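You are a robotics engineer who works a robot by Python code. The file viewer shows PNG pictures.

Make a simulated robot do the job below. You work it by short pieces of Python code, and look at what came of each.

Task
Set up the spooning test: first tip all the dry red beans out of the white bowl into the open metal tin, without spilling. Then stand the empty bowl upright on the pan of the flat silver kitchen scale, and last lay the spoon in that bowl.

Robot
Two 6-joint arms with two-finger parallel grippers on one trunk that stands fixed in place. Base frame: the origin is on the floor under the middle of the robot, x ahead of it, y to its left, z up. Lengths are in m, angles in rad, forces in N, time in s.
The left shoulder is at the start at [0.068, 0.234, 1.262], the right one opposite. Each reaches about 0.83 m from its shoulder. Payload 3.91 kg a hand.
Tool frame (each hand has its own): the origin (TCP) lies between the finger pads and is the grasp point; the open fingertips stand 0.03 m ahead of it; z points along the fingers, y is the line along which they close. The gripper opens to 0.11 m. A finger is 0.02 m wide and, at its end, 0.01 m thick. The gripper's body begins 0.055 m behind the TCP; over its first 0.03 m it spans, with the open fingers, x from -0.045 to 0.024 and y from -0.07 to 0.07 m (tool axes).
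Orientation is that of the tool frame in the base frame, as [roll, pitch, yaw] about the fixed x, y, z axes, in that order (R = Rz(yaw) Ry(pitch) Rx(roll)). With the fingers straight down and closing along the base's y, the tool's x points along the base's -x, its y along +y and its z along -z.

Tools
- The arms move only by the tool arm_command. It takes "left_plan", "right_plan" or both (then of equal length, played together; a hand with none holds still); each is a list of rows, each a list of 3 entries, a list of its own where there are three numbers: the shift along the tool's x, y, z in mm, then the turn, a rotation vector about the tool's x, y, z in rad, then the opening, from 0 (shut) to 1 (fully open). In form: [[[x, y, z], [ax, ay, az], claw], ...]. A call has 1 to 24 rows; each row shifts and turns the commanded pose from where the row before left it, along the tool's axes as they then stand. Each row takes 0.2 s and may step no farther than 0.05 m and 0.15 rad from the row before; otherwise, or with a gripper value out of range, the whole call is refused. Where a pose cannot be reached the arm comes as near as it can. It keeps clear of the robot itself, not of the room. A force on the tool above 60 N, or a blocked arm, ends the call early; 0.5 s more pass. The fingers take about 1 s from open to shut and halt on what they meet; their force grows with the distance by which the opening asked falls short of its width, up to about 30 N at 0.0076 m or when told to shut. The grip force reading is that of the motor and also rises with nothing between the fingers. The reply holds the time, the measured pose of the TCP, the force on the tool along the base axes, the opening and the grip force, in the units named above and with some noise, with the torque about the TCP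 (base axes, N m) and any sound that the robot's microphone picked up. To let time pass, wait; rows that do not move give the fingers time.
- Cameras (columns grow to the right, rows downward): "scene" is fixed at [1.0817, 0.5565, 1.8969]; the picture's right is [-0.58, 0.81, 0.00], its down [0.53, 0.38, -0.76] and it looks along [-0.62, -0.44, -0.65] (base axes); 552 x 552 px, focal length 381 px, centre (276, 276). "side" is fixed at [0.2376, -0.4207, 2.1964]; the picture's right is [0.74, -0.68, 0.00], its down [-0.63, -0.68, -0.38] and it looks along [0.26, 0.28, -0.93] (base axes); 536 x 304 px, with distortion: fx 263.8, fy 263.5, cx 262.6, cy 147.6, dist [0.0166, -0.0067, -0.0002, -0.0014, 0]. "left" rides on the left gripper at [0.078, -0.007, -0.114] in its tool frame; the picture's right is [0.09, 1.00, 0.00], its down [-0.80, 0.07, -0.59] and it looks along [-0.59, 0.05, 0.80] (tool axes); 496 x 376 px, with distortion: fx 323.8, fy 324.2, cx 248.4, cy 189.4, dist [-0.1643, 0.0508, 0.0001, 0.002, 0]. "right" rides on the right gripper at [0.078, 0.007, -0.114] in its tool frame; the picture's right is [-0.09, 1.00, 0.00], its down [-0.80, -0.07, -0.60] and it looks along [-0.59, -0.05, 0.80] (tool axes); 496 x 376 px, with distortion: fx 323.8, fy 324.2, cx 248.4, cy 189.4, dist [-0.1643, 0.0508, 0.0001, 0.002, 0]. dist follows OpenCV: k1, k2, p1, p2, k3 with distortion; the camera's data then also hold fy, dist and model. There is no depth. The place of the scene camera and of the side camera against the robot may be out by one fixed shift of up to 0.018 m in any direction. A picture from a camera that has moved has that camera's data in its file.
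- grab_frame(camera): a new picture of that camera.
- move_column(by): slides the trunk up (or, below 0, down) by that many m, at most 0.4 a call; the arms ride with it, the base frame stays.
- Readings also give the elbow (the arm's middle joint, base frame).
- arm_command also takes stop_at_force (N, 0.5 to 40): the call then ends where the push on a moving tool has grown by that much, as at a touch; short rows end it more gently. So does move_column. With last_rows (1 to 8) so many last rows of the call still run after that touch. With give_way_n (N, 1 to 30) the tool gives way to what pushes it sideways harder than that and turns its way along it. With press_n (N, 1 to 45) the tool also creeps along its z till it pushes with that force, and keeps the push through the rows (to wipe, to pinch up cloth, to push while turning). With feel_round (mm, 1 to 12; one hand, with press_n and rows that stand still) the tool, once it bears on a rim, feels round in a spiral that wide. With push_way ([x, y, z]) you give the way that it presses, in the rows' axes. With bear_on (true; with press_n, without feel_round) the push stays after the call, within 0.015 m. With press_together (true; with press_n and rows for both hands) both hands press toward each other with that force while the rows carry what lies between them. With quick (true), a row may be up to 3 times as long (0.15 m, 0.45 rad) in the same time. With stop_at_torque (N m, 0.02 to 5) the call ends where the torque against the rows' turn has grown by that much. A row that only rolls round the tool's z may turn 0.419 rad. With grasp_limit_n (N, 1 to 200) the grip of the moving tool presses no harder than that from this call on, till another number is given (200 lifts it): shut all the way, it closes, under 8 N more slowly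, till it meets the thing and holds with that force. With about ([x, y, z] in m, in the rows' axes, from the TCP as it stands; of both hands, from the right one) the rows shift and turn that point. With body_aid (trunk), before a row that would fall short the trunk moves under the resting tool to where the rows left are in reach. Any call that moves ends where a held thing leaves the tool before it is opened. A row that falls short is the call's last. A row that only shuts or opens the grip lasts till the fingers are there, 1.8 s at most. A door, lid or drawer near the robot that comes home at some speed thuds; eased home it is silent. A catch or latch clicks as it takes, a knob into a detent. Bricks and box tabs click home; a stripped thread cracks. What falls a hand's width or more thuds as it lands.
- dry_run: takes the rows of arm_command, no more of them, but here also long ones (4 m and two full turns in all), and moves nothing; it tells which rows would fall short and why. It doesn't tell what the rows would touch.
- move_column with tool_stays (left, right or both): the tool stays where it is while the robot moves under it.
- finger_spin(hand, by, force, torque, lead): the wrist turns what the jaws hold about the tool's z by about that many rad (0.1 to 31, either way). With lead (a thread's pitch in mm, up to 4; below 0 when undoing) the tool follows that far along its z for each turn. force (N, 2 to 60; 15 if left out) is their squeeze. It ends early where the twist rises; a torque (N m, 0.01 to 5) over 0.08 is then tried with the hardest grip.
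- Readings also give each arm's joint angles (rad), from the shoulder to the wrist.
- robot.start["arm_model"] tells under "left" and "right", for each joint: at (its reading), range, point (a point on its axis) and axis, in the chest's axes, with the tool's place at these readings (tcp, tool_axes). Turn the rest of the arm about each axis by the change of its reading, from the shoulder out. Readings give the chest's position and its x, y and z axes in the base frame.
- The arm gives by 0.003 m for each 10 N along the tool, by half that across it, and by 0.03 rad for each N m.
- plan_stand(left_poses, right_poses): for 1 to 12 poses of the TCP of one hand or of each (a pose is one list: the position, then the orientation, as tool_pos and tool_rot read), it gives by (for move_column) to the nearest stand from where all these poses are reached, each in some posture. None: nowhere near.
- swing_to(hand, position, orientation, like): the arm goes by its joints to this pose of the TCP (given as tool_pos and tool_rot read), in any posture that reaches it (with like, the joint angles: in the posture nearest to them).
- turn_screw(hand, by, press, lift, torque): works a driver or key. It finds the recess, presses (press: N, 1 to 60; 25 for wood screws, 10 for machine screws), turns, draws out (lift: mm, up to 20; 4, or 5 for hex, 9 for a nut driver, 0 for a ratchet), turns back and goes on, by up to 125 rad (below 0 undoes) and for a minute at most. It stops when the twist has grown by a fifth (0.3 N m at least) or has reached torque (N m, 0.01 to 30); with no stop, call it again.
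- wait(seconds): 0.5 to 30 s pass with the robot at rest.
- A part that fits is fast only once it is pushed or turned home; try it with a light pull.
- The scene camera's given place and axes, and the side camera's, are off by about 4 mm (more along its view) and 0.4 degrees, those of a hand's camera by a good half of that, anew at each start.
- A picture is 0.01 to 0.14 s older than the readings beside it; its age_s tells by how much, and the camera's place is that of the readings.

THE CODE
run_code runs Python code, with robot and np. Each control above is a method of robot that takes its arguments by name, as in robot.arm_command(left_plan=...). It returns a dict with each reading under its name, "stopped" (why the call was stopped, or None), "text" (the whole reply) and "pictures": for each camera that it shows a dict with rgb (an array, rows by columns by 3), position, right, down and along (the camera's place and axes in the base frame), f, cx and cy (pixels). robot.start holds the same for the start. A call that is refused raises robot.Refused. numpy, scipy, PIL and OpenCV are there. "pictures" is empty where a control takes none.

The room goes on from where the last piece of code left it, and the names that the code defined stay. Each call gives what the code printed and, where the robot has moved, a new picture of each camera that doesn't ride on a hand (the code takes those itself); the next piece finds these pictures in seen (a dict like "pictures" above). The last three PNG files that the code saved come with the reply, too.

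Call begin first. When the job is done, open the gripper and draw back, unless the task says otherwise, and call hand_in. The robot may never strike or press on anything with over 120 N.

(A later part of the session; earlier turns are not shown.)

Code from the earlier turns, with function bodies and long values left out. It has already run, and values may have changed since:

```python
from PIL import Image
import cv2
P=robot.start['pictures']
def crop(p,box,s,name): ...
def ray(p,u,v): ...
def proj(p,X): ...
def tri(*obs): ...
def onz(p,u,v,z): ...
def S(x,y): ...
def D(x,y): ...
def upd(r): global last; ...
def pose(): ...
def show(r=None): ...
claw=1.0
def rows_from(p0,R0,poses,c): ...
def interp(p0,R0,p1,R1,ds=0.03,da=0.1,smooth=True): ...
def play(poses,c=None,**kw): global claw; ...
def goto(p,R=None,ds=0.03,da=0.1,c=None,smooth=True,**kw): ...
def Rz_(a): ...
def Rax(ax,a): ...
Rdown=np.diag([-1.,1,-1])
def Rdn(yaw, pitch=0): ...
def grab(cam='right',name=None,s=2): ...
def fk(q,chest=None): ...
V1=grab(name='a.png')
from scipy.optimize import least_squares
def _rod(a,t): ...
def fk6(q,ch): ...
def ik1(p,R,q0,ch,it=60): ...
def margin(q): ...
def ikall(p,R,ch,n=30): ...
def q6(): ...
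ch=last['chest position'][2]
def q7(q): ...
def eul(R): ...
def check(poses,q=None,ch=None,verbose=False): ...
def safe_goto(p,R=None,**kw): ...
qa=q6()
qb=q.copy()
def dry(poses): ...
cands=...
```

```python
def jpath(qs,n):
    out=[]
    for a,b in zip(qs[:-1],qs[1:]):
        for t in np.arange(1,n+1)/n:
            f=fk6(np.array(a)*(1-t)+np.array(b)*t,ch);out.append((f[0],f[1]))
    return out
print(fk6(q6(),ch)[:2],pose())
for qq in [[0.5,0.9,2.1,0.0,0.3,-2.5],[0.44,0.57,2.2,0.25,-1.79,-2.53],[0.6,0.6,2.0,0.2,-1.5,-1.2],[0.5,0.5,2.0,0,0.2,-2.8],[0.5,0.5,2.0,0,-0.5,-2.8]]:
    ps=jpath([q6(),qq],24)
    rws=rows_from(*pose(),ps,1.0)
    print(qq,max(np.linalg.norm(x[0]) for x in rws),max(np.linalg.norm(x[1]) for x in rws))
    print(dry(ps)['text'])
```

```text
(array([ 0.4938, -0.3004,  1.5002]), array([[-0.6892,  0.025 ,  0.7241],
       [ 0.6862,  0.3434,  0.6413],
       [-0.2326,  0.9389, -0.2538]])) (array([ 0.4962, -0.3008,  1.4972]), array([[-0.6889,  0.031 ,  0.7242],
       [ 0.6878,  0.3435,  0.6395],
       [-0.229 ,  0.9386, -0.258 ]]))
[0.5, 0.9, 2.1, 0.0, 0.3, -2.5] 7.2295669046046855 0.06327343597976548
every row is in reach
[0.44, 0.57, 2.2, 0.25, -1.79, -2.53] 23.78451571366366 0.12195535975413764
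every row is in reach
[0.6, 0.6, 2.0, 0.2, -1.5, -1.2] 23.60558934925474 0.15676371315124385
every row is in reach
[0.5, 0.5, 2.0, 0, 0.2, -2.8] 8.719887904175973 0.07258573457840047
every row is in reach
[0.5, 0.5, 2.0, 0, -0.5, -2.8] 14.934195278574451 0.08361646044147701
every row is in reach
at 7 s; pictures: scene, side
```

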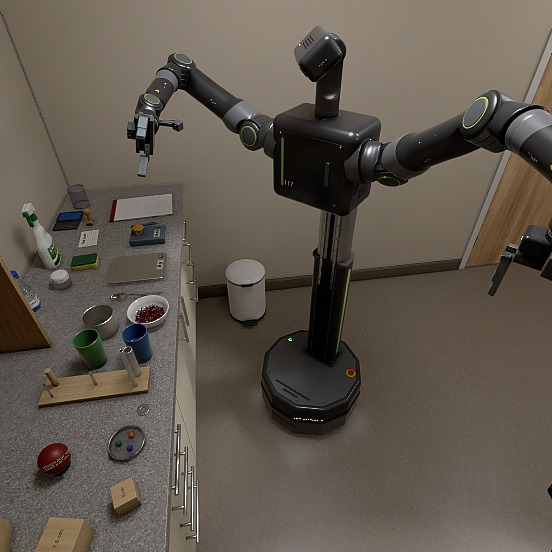

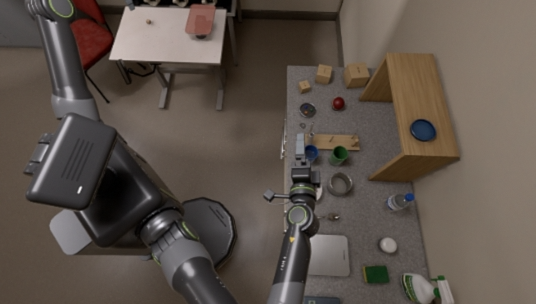

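```python
ps=jpath([q6(),[0.44,0.57,2.2,0.25,-1.79,-2.53]],24)
r=play(ps);show();print(r['text'])
V2=grab(name='a.png')
```

```text
stop None t 12.5 pos [ 0.5453 -0.3484  1.2828] rot [-3.07  -0.878 -0.369] F [ 0.  -0.4  0.1] T [ 0.    0.   -0.02] w 0.11 g 0.1 q [ 0.435  0.593  0.     2.225  0.276 -1.798 -2.51 ] elb [ 0.2433 -0.421   1.1845] chest 1.4376
time_s: 12.5
left_tool_pos: [0.4704, 0.6423, 1.4717]
left_tool_rot: [-3.141, -0.002, 3.14]
left_ft_force: [-0.5, 0.5, 0.4]
left_wrist_torque: [-0.06, 0.0, 0.03]
left_width: 0.1102
left_grip_force: 0.2
left_joint angles: [-0.775, 2.496, 0.0, 0.756, -0.394, 1.559, 2.512]
left_elbow: [0.2366, 0.463, 1.6492]
right_tool_pos: [0.5453, -0.3484, 1.2828]
right_tool_rot: [-3.07, -0.878, -0.369]
right_ft_force: [0.0, -0.4, 0.1]
right_wrist_torque: [0.0, 0.0, -0.02]
right_width: 0.11
right_grip_force: 0.1
right_joint angles: [0.435, 0.593, 0.0, 2.225, 0.276, -1.798, -2.51]
right_elbow: [0.2433, -0.421, 1.1845]
right joints allow a turn about the tool's z of: [5.411, -0.349]
trunk travel left (down, up): [-0.932, 0.008]
chest position: [0.0048, 0.0019, 1.4376]
chest axes: [[1.0, 0.0, -0.0038], [0.0, 1.0, -0.0012], [0.0038, 0.0012, 1.0]]
at 13 s; pictures: scene, side, a.png
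```

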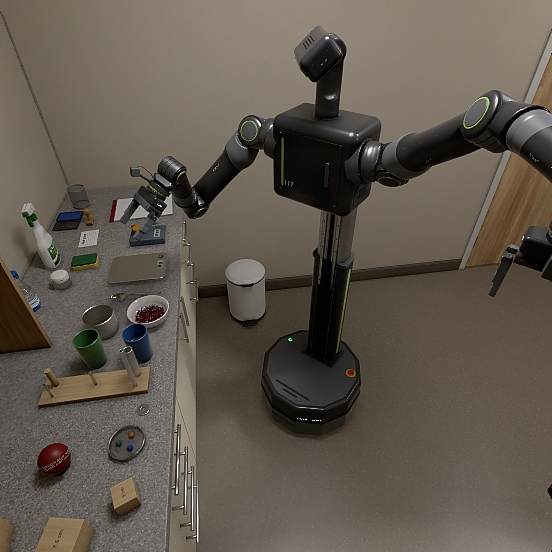

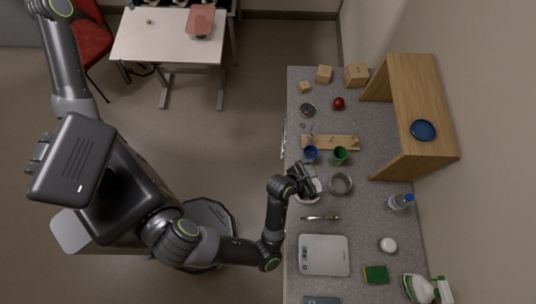

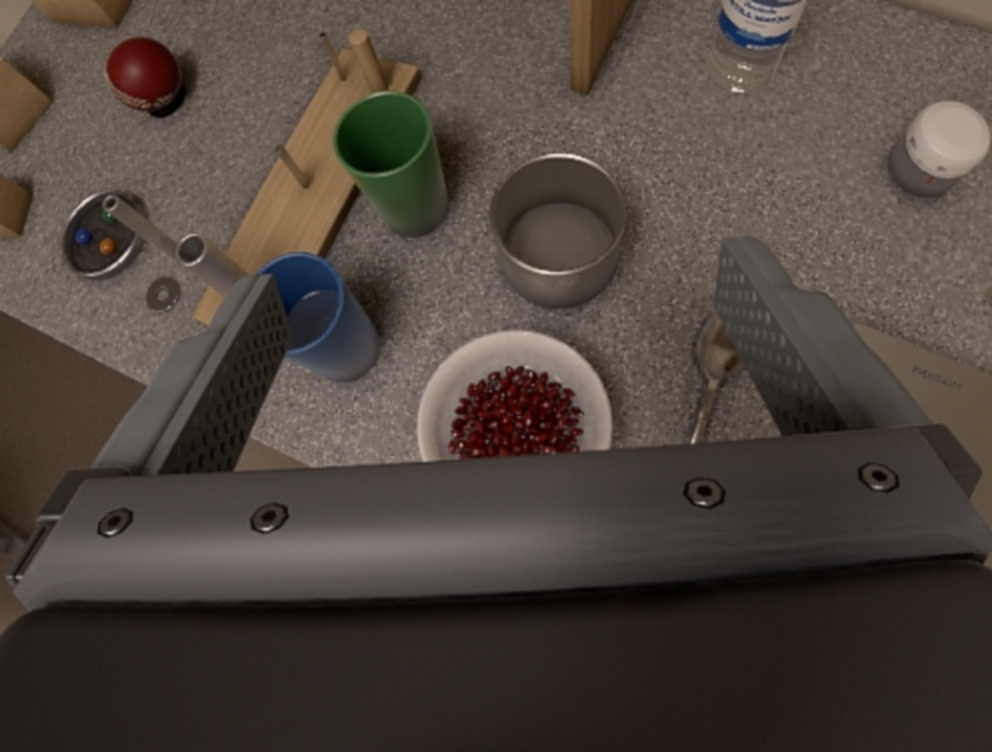

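```python
def Rlean(head,lean,roll=0):
    # fingers lean outward along heading by lean deg; roll=0: camera on top/outer side
    return Rz_(head)@Rax([0,1,0],-lean)@Rz_(180+roll)@Rdown
safe_goto([0.64,-0.39,1.11],Rlean(-20,42));V3=grab(name='a.png')
safe_goto([0.545,-0.33,1.08],Rlean(-20,35));V4=grab(name='b.png')
safe_goto([0.50,-0.32,1.02],Rlean(-20,62));V5=grab(name='c.png')
```

```text
stop None t 15.5 pos [ 0.6396 -0.3893  1.1098] rot [-3.137 -0.732 -0.358] F [-0.3  0.2  0.4] T [ 0.    0.01 -0.01] w 0.11 g 0.1 q [ 0.41   0.424  0.     1.574  0.134 -1.304 -2.698] elb [ 0.2421 -0.3675  1.1562] chest 1.4376
stop None t 17.2 pos [ 0.5454 -0.3313  1.0799] rot [ 3.133 -0.609 -0.349] F [ 0.   0.2 -0.2] T [ 0.01 -0.03  0.  ] w 0.11 g 0.1 q [ 0.215  0.274  0.     1.876  0.03  -1.522 -2.707] elb [ 0.179  -0.3271  1.1142] chest 1.4376
stop None t 19.0 pos [ 0.501  -0.3191  1.0204] rot [ 3.141 -1.082 -0.339] F [-0.6  0.4 -0.6] T [ 0.    0.02 -0.01] w 0.11 g 0.0 q [-0.14   0.07   0.     1.845 -0.38  -0.698 -2.625] elb [ 0.0509 -0.2601  1.0893] chest 1.4377
at 19 s; pictures: scene, side, a.png, b.png, c.png
```

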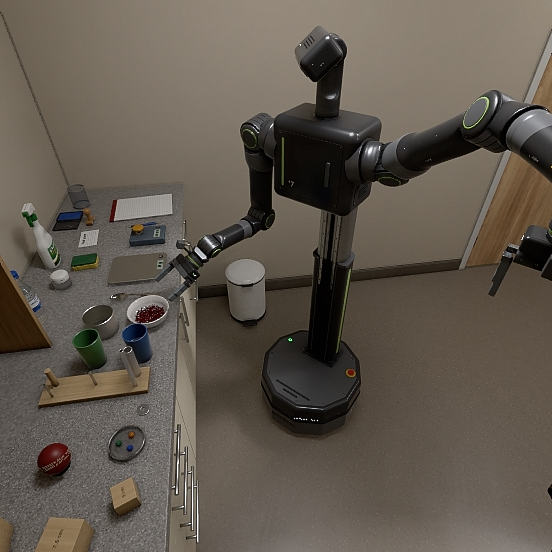

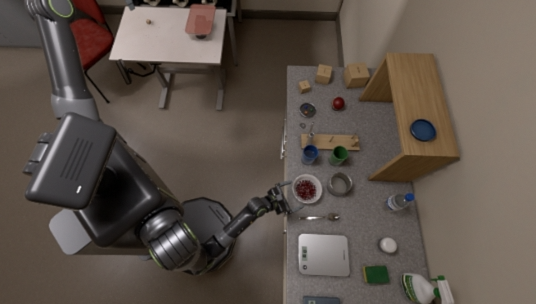

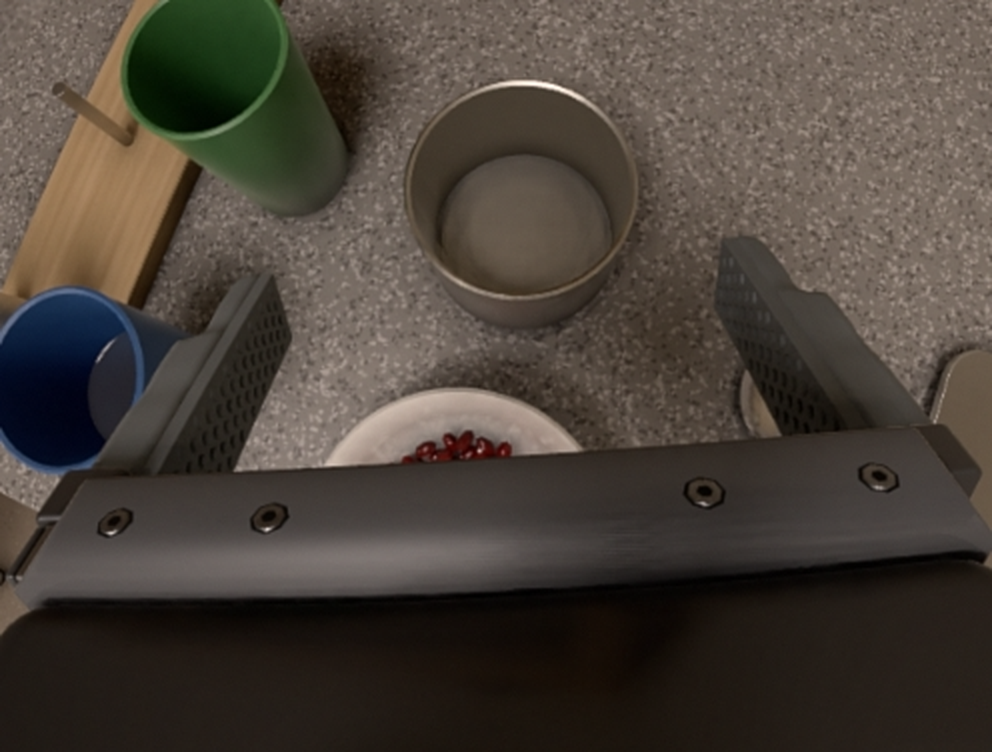

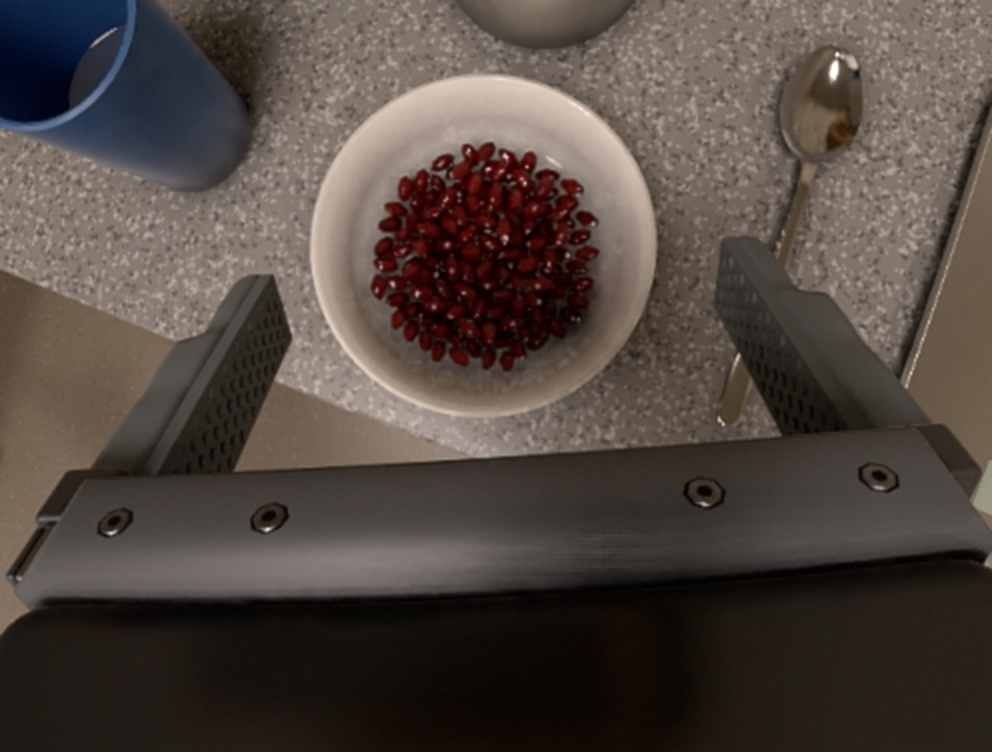

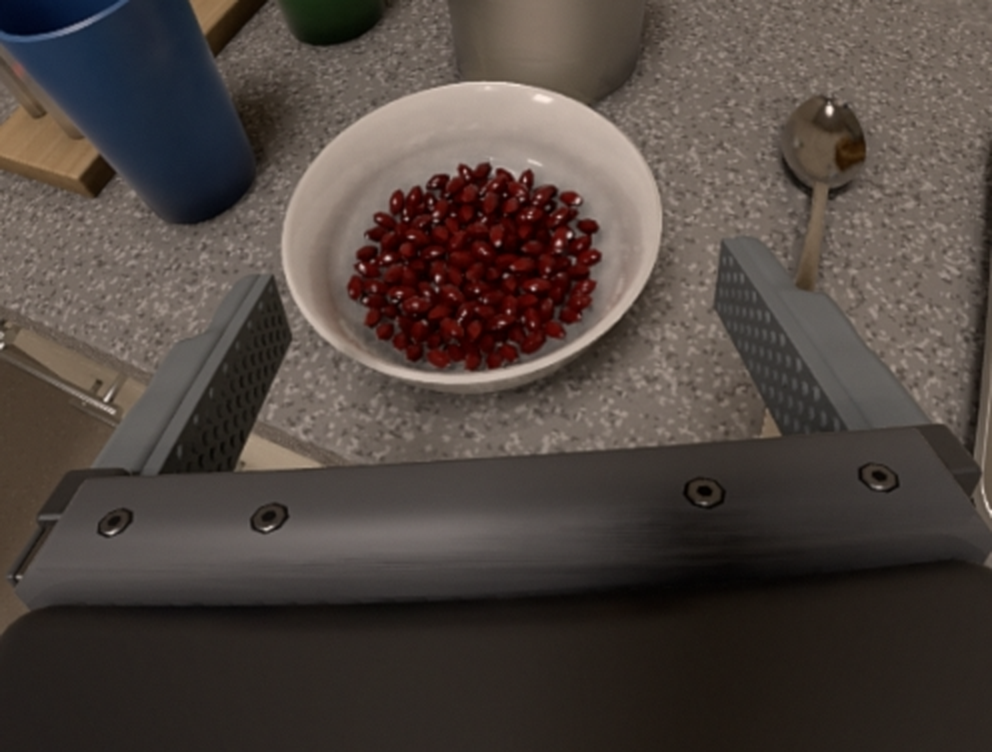

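```python
from scipy.ndimage import map_coordinates
def circ(c,r,n=200):
    t=np.linspace(0,2*np.pi,n,endpoint=False);return np.array(c)+r*np.stack([np.cos(t),np.sin(t),0*t],1)
def fitc(obs,x0):
    def res(x):
        out=[]
        for p,pts in obs:
            for u,v in pts:
                X=onz(p,u/2-.25,v/2-.25,x[2]);out.append(np.linalg.norm(X[:2]-x[:2])-x[3])
        return np.array(out)
    s=least_squares(res,x0);return s.x,np.abs(s.fun).max()
bo=[(V4,[(311,250),(657,240),(485,74),(485,416),(360,127),(606,122),(608,362),(364,370)]),
    (V5,[(282,245),(663,218),(480,82),(460,384),(340,135),(600,112),(600,338),(340,352)]),
    (V2,[(418,420),(612,420),(518,331),(447,357),(585,357)]),
    (V1,[(492,378),(676,370),(585,446),(585,294)])]
print(fitc(bo,[0.59,-0.345,0.955,0.07]))
to=[(V3,[(405,190),(638,185),(525,80),(520,300),(440,110),(603,108),(605,265),(440,270)]),
    (V2,[(490,215),(627,212),(560,154),(555,275)])]
print(fitc(to,[0.717,-0.437,0.98,0.055]))
def ov(p,curves,name,s=2,box=None):
    im=cv2.resize(np.ascontiguousarray(p['rgb']),None,fx=s,fy=s,interpolation=cv2.INTER_CUBIC)
    for c in curves:
        for u,v in proj(p,c):
            if abs(u)<2000 and abs(v)<2000: cv2.circle(im,(int(round((u+.5)*s-.5)),int(round((v+.5)*s-.5))),1,(0,255,0),-1)
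    im=Image.fromarray(im)
    if box: im=im.crop([b*s for b in box])
    im.save(name)
B=fitc(bo,[0.59,-0.345,0.955,0.07])[0];T=fitc(to,[0.717,-0.437,0.98,0.055])[0]
cs=[circ(B[:3],B[3],60),circ(T[:3],T[3],60)]
ov(V5,cs,'a.png');ov(V3,cs,'b.png');ov(P['scene'],cs,'c.png',6,(60,270,190,370))
# counter height via features
def H(p,x,y):return (p,x/2-.25,y/2-.25)
print(tri(H(V4,487,150),H(V5,483,170)),tri(H(V4,588,218),H(V5,588,227)),tri(H(V4,378,285),H(V5,354,287)),tri(H(V4,507,362),H(V5,494,360)))
print(tri(H(V4,728,425),H(V1,451,237),H(P['right'],467,289)),tri(H(V4,836,45),H(V5,822,95),H(V1,366,420)))
```

```text
(array([ 0.5929, -0.3395,  0.9571,  0.0707]), np.float64(0.00234051933916872))
(array([ 0.7239, -0.4301,  0.9772,  0.0511]), np.float64(0.0013317112922843974))
(array([ 0.6354, -0.359 ,  0.9292]), [0.0008, 0.0008]) (array([ 0.5887, -0.3875,  0.927 ]), [0.0008, 0.0008]) (array([ 0.6006, -0.2891,  0.9288]), [0.0009, 0.0009]) (array([ 0.5448, -0.3281,  0.9317]), [0.0005, 0.0005])
(array([ 0.4756, -0.4155,  0.9145]), [0.0047, 0.0012, 0.0042]) (array([ 0.62  , -0.5343,  0.9205]), [0.0018, 0.0026, 0.0013])
at 19 s; pictures: a.png, b.png, c.png
```

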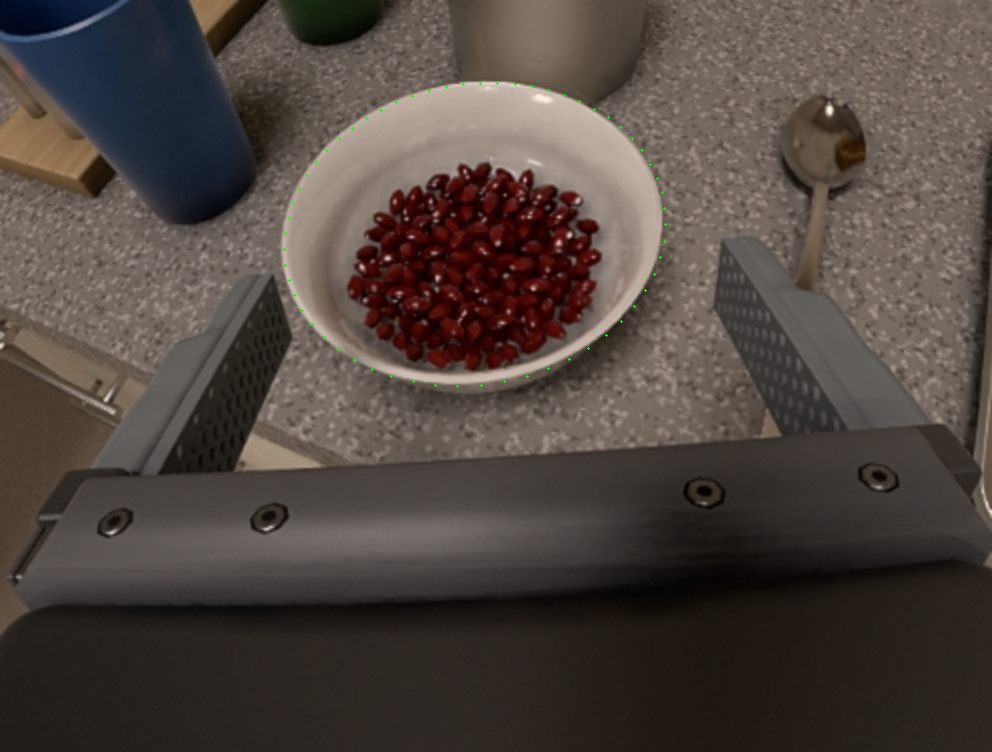

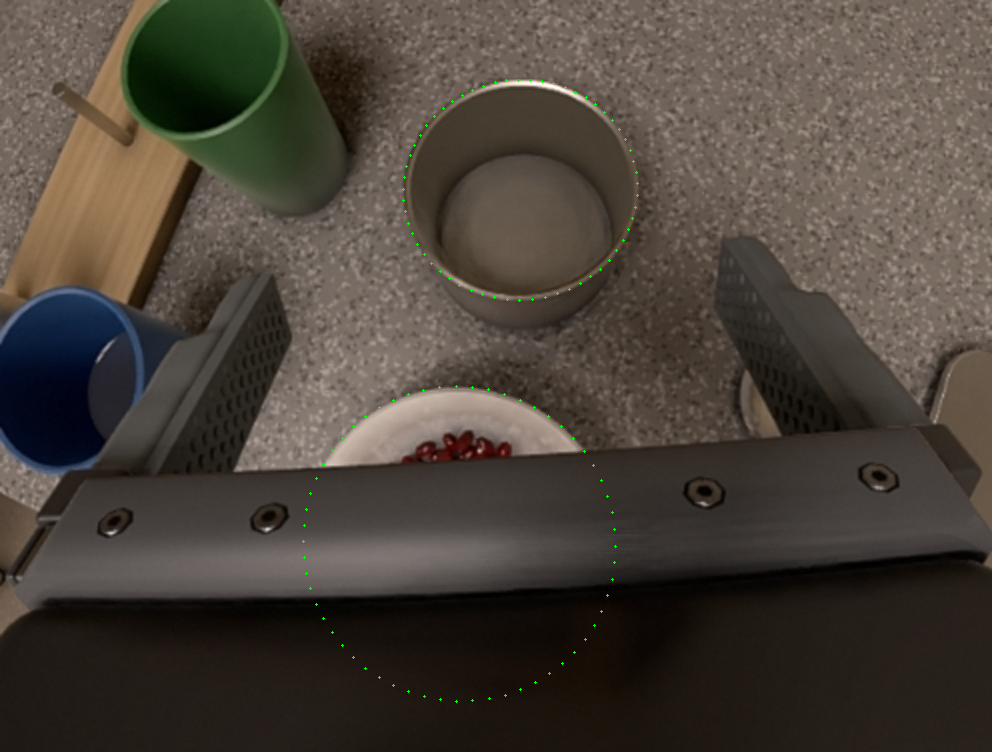

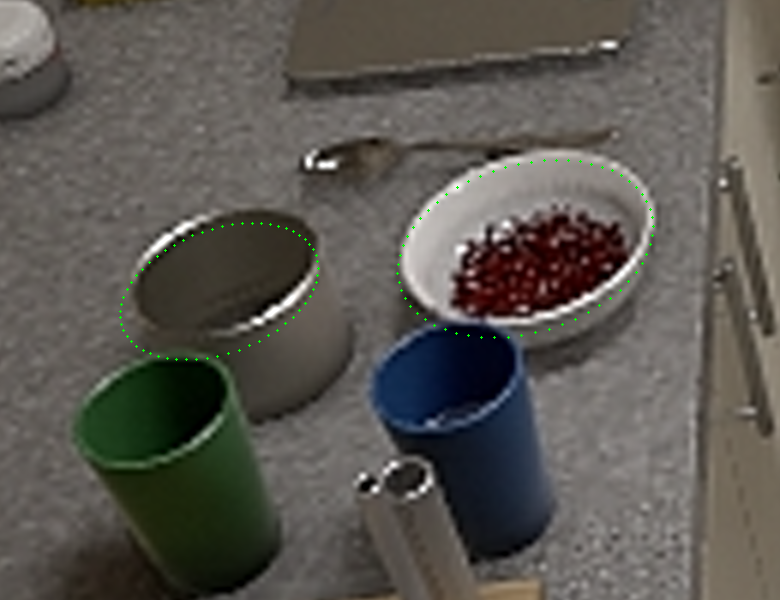

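```python
e1=onz(V4,0,270/2,0.91);e2=onz(V4,470/2,456/2,0.91);print(e1,e2)
a_=onz(P['side'],287,70,0.91);b_=onz(P['side'],286,300,0.91);print(a_,b_,np.degrees(np.arctan2(*(a_-b_)[1::-1])))
eu=np.array([0.735,-0.678,0]);ev=np.array([0.678,0.735,0]);ez=np.array([0,0,1.])
def UV(u,v,z):return u*eu+v*ev+z*ez
def toUV(p):return np.array([p[:3]@eu,p[:3]@ev,p[2]])
print(toUV(e1),toUV(e2),toUV(B),toUV(T))
for roll in [90,-90]:
  for p,h in [(UV(0.54,0.09,1.0),-40),(UV(0.56,0.02,1.01),-10)]:
    R=Rlean(h,90,roll);print(roll,R[:,0],check(interp(*pose(),p,R)))
```

```text
[ 0.7047 -0.0984  0.91  ] [ 0.5111 -0.2936  0.91  ]
[1.0392 0.2334 0.91  ] [ 0.1916 -0.6178  0.91  ] 45.12382828970257
[0.5847 0.4054 0.91  ] [0.5747 0.1307 0.91  ] [0.6659 0.1524 0.9571] [0.8237 0.1747 0.9772]
90 [0.6428 0.766  0.    ] (0.16030944490353383, array([-0.1971, -0.1792,  1.4886, -2.0768, -0.7085, -2.7207]))
90 [0.1736 0.9848 0.    ] (0.1769469373305821, array([-0.3765,  0.216 ,  1.6363, -2.6053, -0.3116, -1.865 ]))
-90 [-0.6428 -0.766  -0.    ] (0.22216514924363373, array([-0.197 , -0.1793,  1.4884, -2.0769, -0.7086,  0.421 ]))
-90 [-0.1736 -0.9848 -0.    ] (0.25674445816134206, array([-0.3764,  0.2158,  1.6362, -2.6056, -0.3116,  1.2768]))
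at 19 s; pictures: none, as the robot has not moved
```

```python
eu=np.array([1,-1,0])/2**.5;ev=np.array([1,1,0])/2**.5
print(toUV(B),toUV(T),toUV(pose()[0]))
safe_goto(UV(0.53,0.12,1.04),Rlean(-30,75,0))
safe_goto(UV(0.525,0.13,1.0),Rlean(-38,90,-90))
V6=grab(name='a.png')
safe_goto(UV(0.52,0.15,0.945),Rlean(-40,90,-90))
V7=grab(name='b.png')
```

```text
[0.6593 0.1792 0.9571] [0.816  0.2078 0.9772] [0.5799 0.1286 1.0204]
stop None t 20.5 pos [ 0.4585 -0.2894  1.0399] rot [-3.139 -1.305 -0.533] F [ 1.3 -0.5  0.1] T [-0.04 -0.01 -0.03] w 0.11 g 0.1 q [-0.274 -0.188  0.     1.871 -1.098 -0.497 -2.164] elb [ 0.0079 -0.1678  1.0999] chest 1.4376
stop None t 26.3 pos [ 0.4644 -0.2798  0.9983] rot [-1.566  0.001 -2.23 ] F [ 0.5  0.6 -0.8] T [-0.01 -0.01  0.01] w 0.11 g 0.0 q [-0.187 -0.208  0.     1.47  -2.147 -0.688  0.464] elb [ 0.0391 -0.162   1.1011] chest 1.4376
stop None t 27.3 pos [ 0.4735 -0.262   0.9464] rot [-1.568  0.002 -2.268] F [-0.2 -0.3  0.4] T [ 0.01 -0.01  0.03] w 0.11 g 0.0 q [-0.073 -0.201  0.     1.164 -2.236 -0.876  0.637] elb [ 0.0734 -0.1624  1.0943] chest 1.4378
at 27 s; pictures: scene, side, a.png, b.png
```

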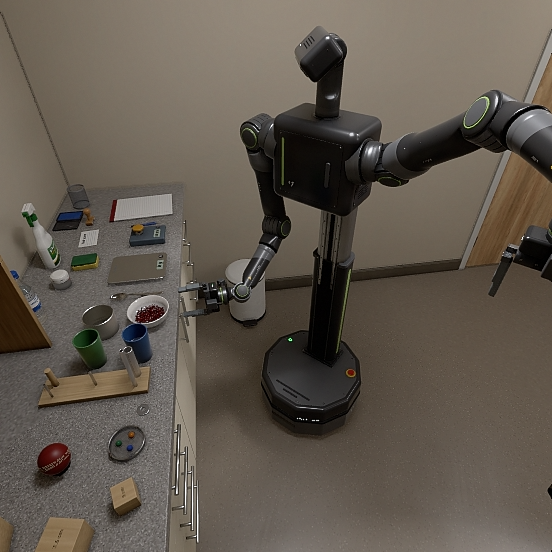

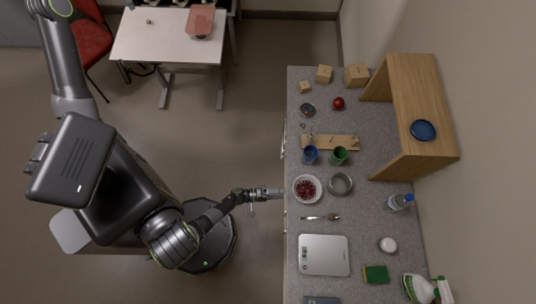

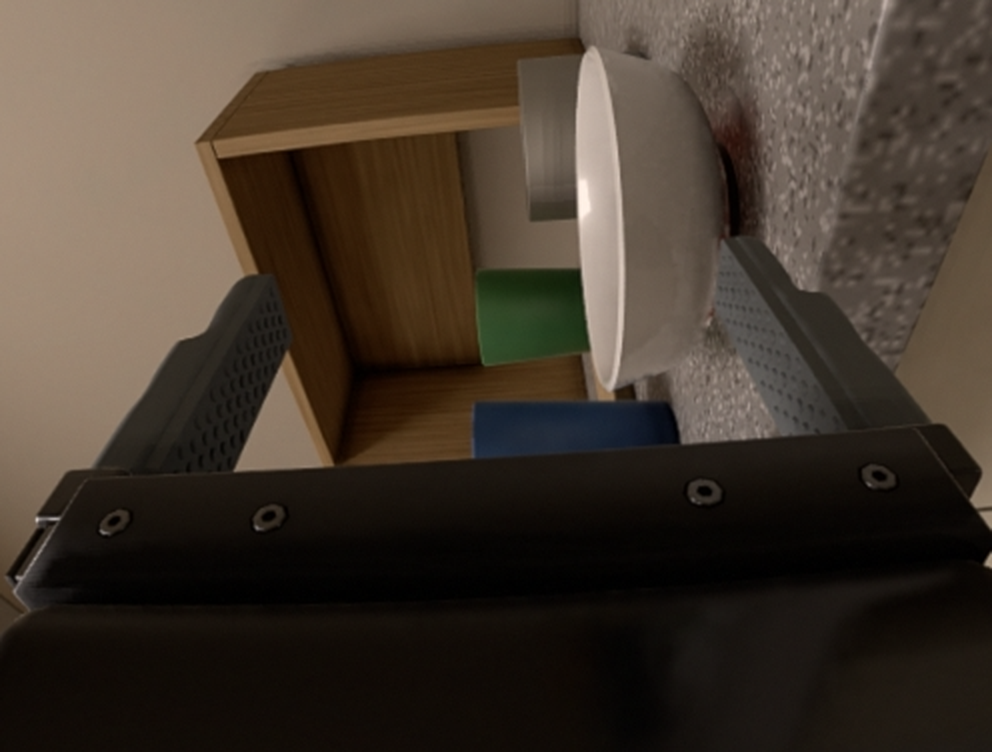

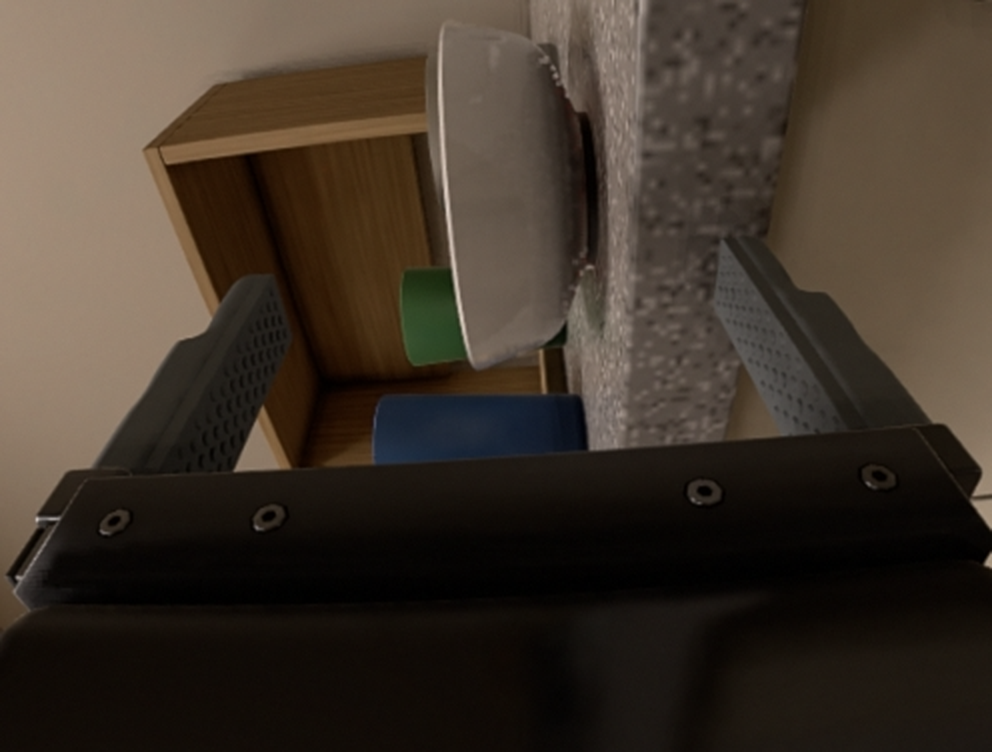

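```python
def rect(p,C,a,b,ra,rb,res,name=None,grid=0.01):
    A=np.arange(ra[0],ra[1],res);Bv=np.arange(rb[1],rb[0],-res)
    G=C+A[None,:,None]*a+Bv[:,None,None]*b
    uv=proj(p,G.reshape(-1,3)).reshape(len(Bv),len(A),2).astype(np.float32)
    im=cv2.remap(np.ascontiguousarray(p['rgb']),uv[...,0],uv[...,1],cv2.INTER_CUBIC)
    im=(255*(im/255.)**0.7).astype(np.uint8)
    if grid:
        for x in np.arange(np.ceil(ra[0]/grid)*grid,ra[1],grid):
            i=int((x-ra[0])/res)
            for y in np.arange(np.ceil(rb[0]/grid)*grid,rb[1],grid):
                cv2.circle(im,(i,int((rb[1]-y)/res)),1,(0,255,0),-1)
            if round(x/grid)%2==0: cv2.putText(im,'%d'%round(x*1000),(i-10,12),0,0.4,(255,255,0),1)
        for y in np.arange(np.ceil(rb[0]/grid)*grid,rb[1],grid):
            cv2.putText(im,'%d'%round(y*1000),(0,int((rb[1]-y)/res)+4),0,0.4,(255,255,0),1)
    if name:Image.fromarray(im).save(name)
    return im
for p,C,n in [(V7,B,'a.png'),(V6,T,'b.png'),(V6,B,'c.png')]:
    c=np.array([C[0],C[1],0]);d=c-p['position'];d[2]=0;print(p['position'],np.linalg.norm(d));d/=np.linalg.norm(d)
    rect(p,c,np.cross(d,ez),ez,(-0.1,0.1),(0.89,1.02),0.0002,n)
```

```text
[ 0.3362 -0.2491  0.9389] 0.2721158576121105
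[ 0.3257 -0.2707  0.9921] 0.42893911664402706
[ 0.3257 -0.2707  0.9921] 0.27587959039427734
at 27 s; pictures: a.png, b.png, c.png
```

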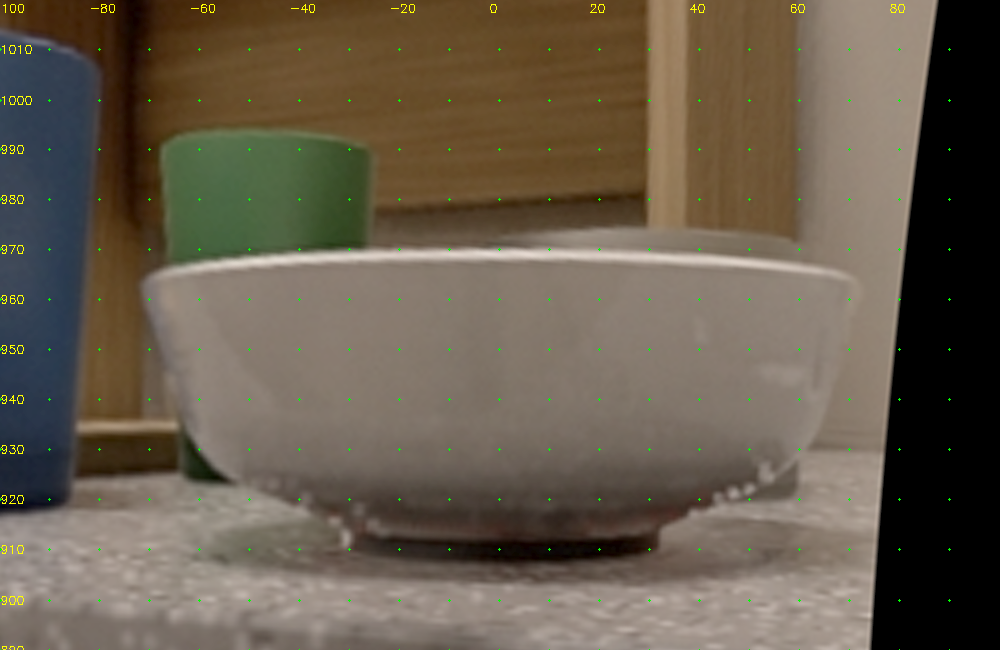

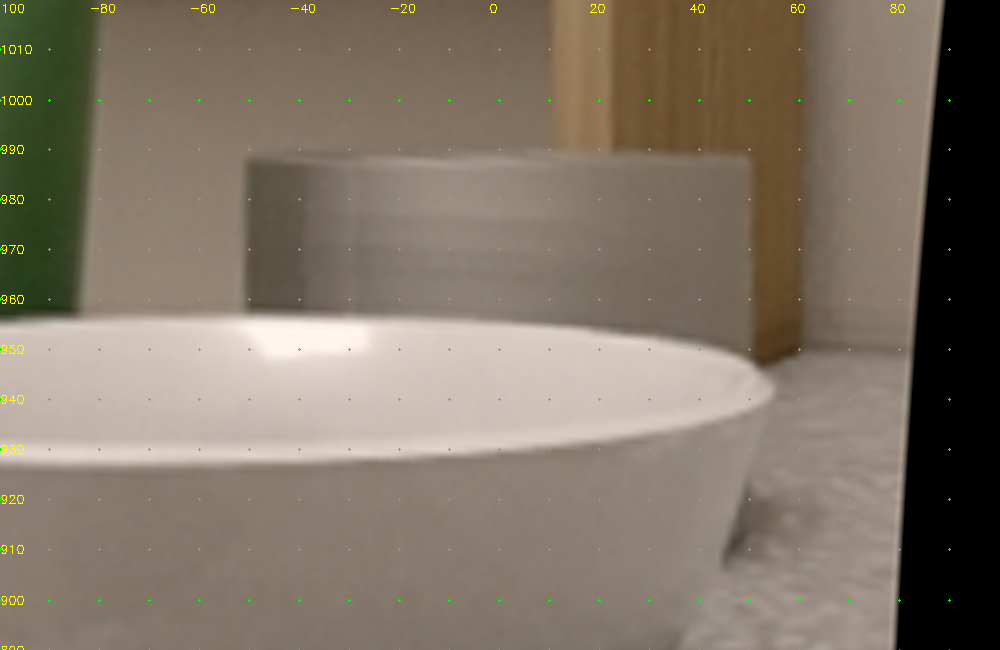

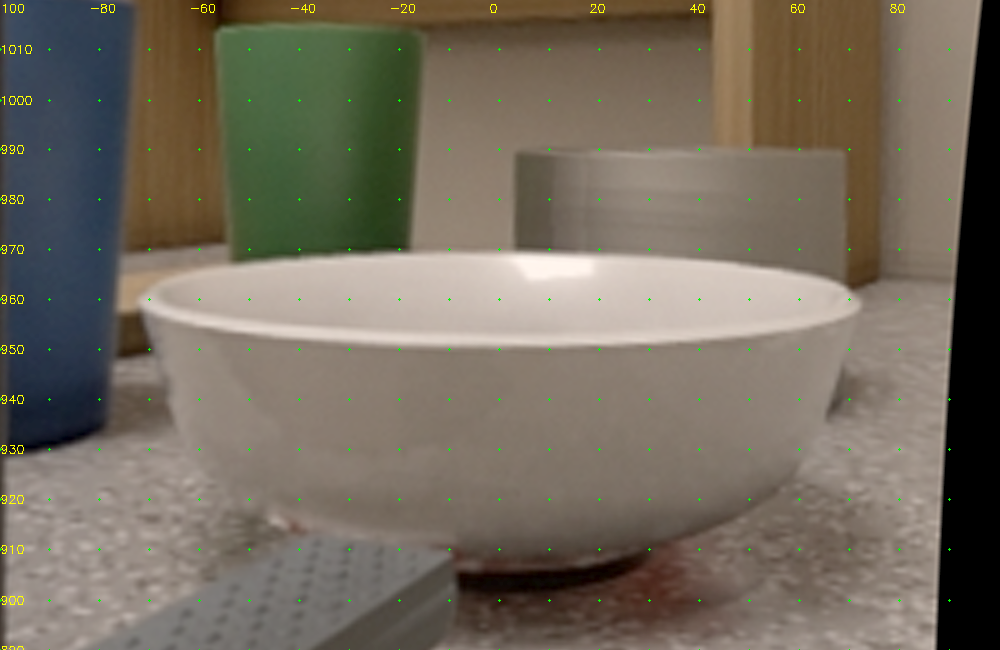

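```python
safe_goto(UV(0.52,0.13,1.06),Rlean(-38,85,-90))
print(toUV(pose()[0]))
for p,R in [(UV(0.62,0.12,1.12),Rlean(-20,55,0)),(UV(0.74,0.13,1.10),Rlean(10,50,0))]:
    print(check(interp(*pose(),p,R)))
```

```text
time_s: 28.2
left_tool_pos: [0.47, 0.6421, 1.4718]
left_tool_rot: [-3.141, -0.002, 3.141]
left_ft_force: [-0.8, 0.3, 0.2]
left_wrist_torque: [-0.01, 0.0, 0.0]
left_width: 0.1102
left_grip_force: 0.1
left_joint angles: [-0.777, 2.499, 0.0, 0.757, -0.393, 1.559, 2.513]
left_elbow: [0.2375, 0.4641, 1.6487]
right_tool_pos: [0.4707, -0.2644, 0.9612]
right_tool_rot: [-1.585, 0.0, -2.268]
right_ft_force: [0.4, -0.2, -0.3]
right_wrist_torque: [0.02, 0.01, -0.03]
right_width: 0.11
right_grip_force: 0.0
right_joint angles: [-0.11, -0.216, 0.0, 1.269, -2.194, -0.817, 0.557]
right_elbow: [0.0651, -0.1586, 1.096]
right hand out of reach, approached as far as the arm can: row 2 (row 2: the arm would meet the robot's body; short by 0.015 m and 0.017 rad)
right joints allow a turn about the tool's z of: [2.443, -3.491]
trunk travel left (down, up): [-0.932, 0.008]
chest position: [0.0039, 0.0033, 1.4379]
chest axes: [[1.0, 0.0, -0.0027], [0.0, 1.0, -0.002], [0.0027, 0.002, 1.0]]
stop None t 28.2 pos [ 0.4707 -0.2644  0.9612] rot [-1.585  0.    -2.268] F [ 0.4 -0.2 -0.3] T [ 0.02  0.01 -0.03] w 0.11 g 0.0 q [-0.11  -0.216  0.     1.269 -2.194 -0.817  0.557] elb [ 0.0651 -0.1586  1.096 ] chest 1.4379
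[0.5198 0.1459 0.9612]
(0.18175941337000806, array([ 0.0348,  0.2994,  2.0652, -0.1033, -1.2198, -2.662 ]))
(-0.3248053411405363, array([ 0.2434,  0.6809,  1.5167,  0.8248, -0.9052, -3.3268]))
at 28 s; pictures: scene, side
```

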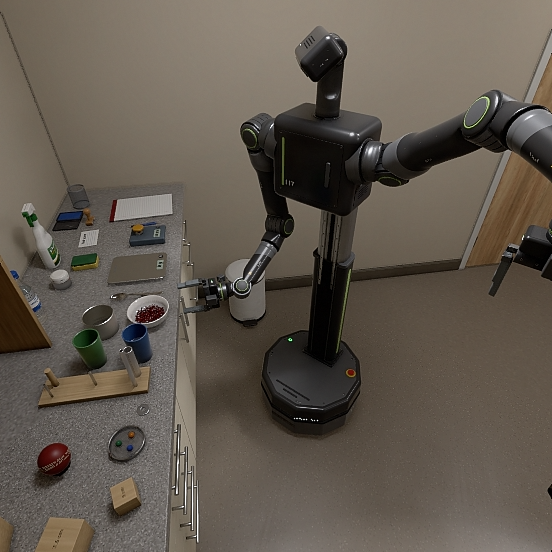

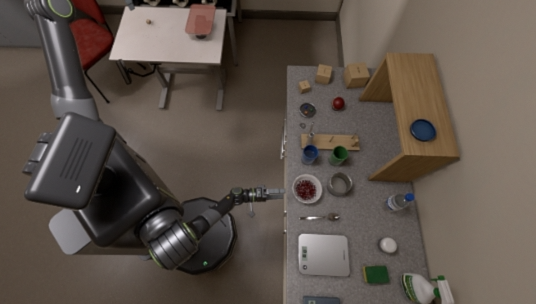

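```python
def dry_ok(ps):
    if len(ps)>24:
        ii=np.unique(np.round(np.linspace(0,len(ps)-1,24)).astype(int));ps=[ps[i] for i in ii]
    t=dry(ps)['text']
    if 'every row is in reach' not in t: print('DRY:',t);return False
    return True
def safe_play(ps,**kw):
    m,q=check(ps)
    if m<0.04: raise RuntimeError(('margin',m,q))
    if not dry_ok(ps): raise RuntimeError('dry')
    r=play(ps,**kw)
    if 'out of reach' in r['text']: print(r['text']);raise RuntimeError('short')
    show();return r
def safe_goto(p,R=None,ds=0.03,da=0.1,smooth=True,**kw):
    p0,R0=pose();R=R0 if R is None else R
    return safe_play(interp(p0,R0,np.array(p,float),R,ds,da,smooth),**kw)
safe_goto(UV(0.522,0.09,1.0),Rlean(-36,88,-90))
safe_goto(UV(0.56,0.08,1.10),Rlean(-30,70,-90))
safe_goto(UV(0.73,0.14,1.12),Rlean(-15,35,-90))
V8=grab(name='a.png')
```

```text
stop None t 29.3 pos [ 0.4331 -0.3064  1.0006] rot [-1.61   0.004 -2.195] F [ 0.4  0.1 -1.1] T [ 0.02 -0.01  0.04] w 0.11 g 0.1 q [-0.297 -0.157  0.     1.602 -2.053 -0.579  0.424] elb [ 0.0006 -0.1766  1.1007] chest 1.4379
stop None t 31.5 pos [ 0.4525 -0.3406  1.0975] rot [-1.919 -0.006 -2.094] F [ 0.  -0.5 -0.4] T [-0.01  0.    0.03] w 0.11 g 0.1 q [-0.243  0.012  0.     2.115 -0.62  -0.805 -0.927] elb [ 0.0128 -0.2387  1.089 ] chest 1.4376
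stop None t 34.6 pos [ 0.6149 -0.414   1.1222] rot [-2.523 -0.001 -1.837] F [-0.6  0.6 -0.6] T [ 0.01  0.04 -0.01] w 0.11 g 0.1 q [ 0.396  0.557  0.     1.62   0.358 -1.415 -1.204] elb [ 0.2354 -0.4109  1.1747] chest 1.4373
at 35 s; pictures: scene, side, a.png
```

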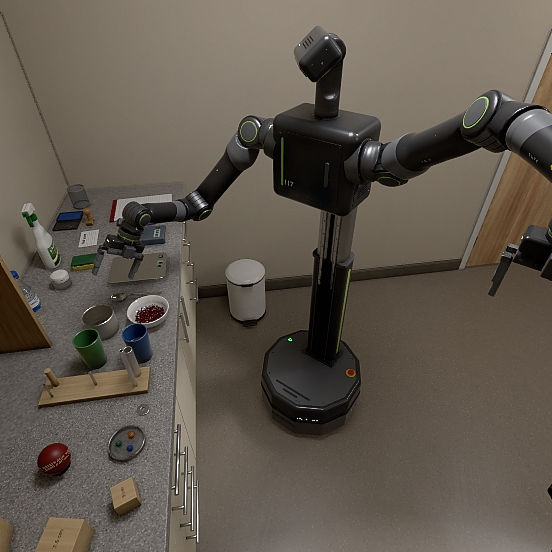

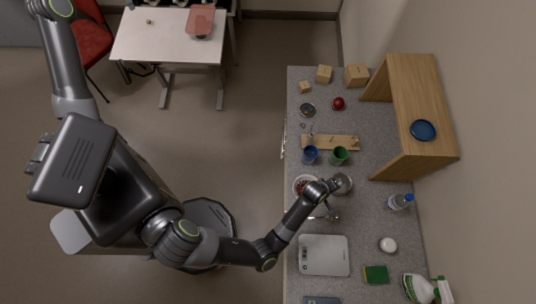

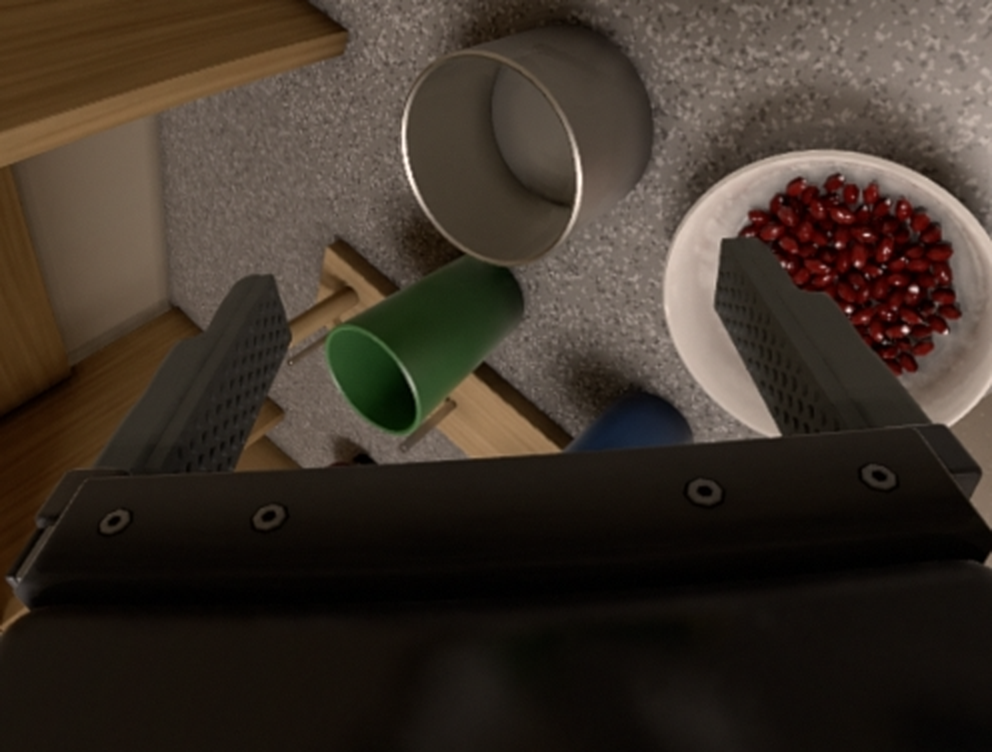

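```python
safe_goto(UV(0.74,0.22,1.14),Rlean(-20,30,-180+1))
V9=grab(name='a.png')
safe_goto(UV(0.76,0.24,1.13),Rlean(-20,25,90))
V10=grab(name='b.png')
safe_goto(UV(0.66,0.10,1.12),Rlean(-30,20,100))
V11=grab(name='c.png')
```

```text
stop None t 40.9 pos [ 0.6792 -0.3698  1.139 ] rot [-3.131  0.52   2.819] F [-0.5 -0.1 -0.2] T [0.   0.03 0.  ] w 0.11 g 0.1 q [ 0.646  0.41   0.     1.372  0.211 -1.529  0.368] elb [ 0.3109 -0.3548  1.2006] chest 1.4388
stop None t 46.0 pos [ 0.7066 -0.3665  1.1316] rot [ 2.705 -0.004  1.217] F [ 0.5  0.1 -0.1] T [-0.02  0.01  0.02] w 0.11 g 0.1 q [ 0.763  0.394  0.     1.145  0.22  -1.503  1.93 ] elb [ 0.3472 -0.3447  1.2248] chest 1.4388
stop None t 48.3 pos [ 0.5387 -0.3978  1.1191] rot [2.797 0.066 1.215] F [-0.5  0.  -0.7] T [0.01 0.01 0.01] w 0.11 g 0.2 q [ 0.358  0.555  0.     1.785  0.38  -1.826  2.047] elb [ 0.2234 -0.4096  1.1697] chest 1.4384
at 48 s; pictures: scene, side, a.png, b.png, c.png
```

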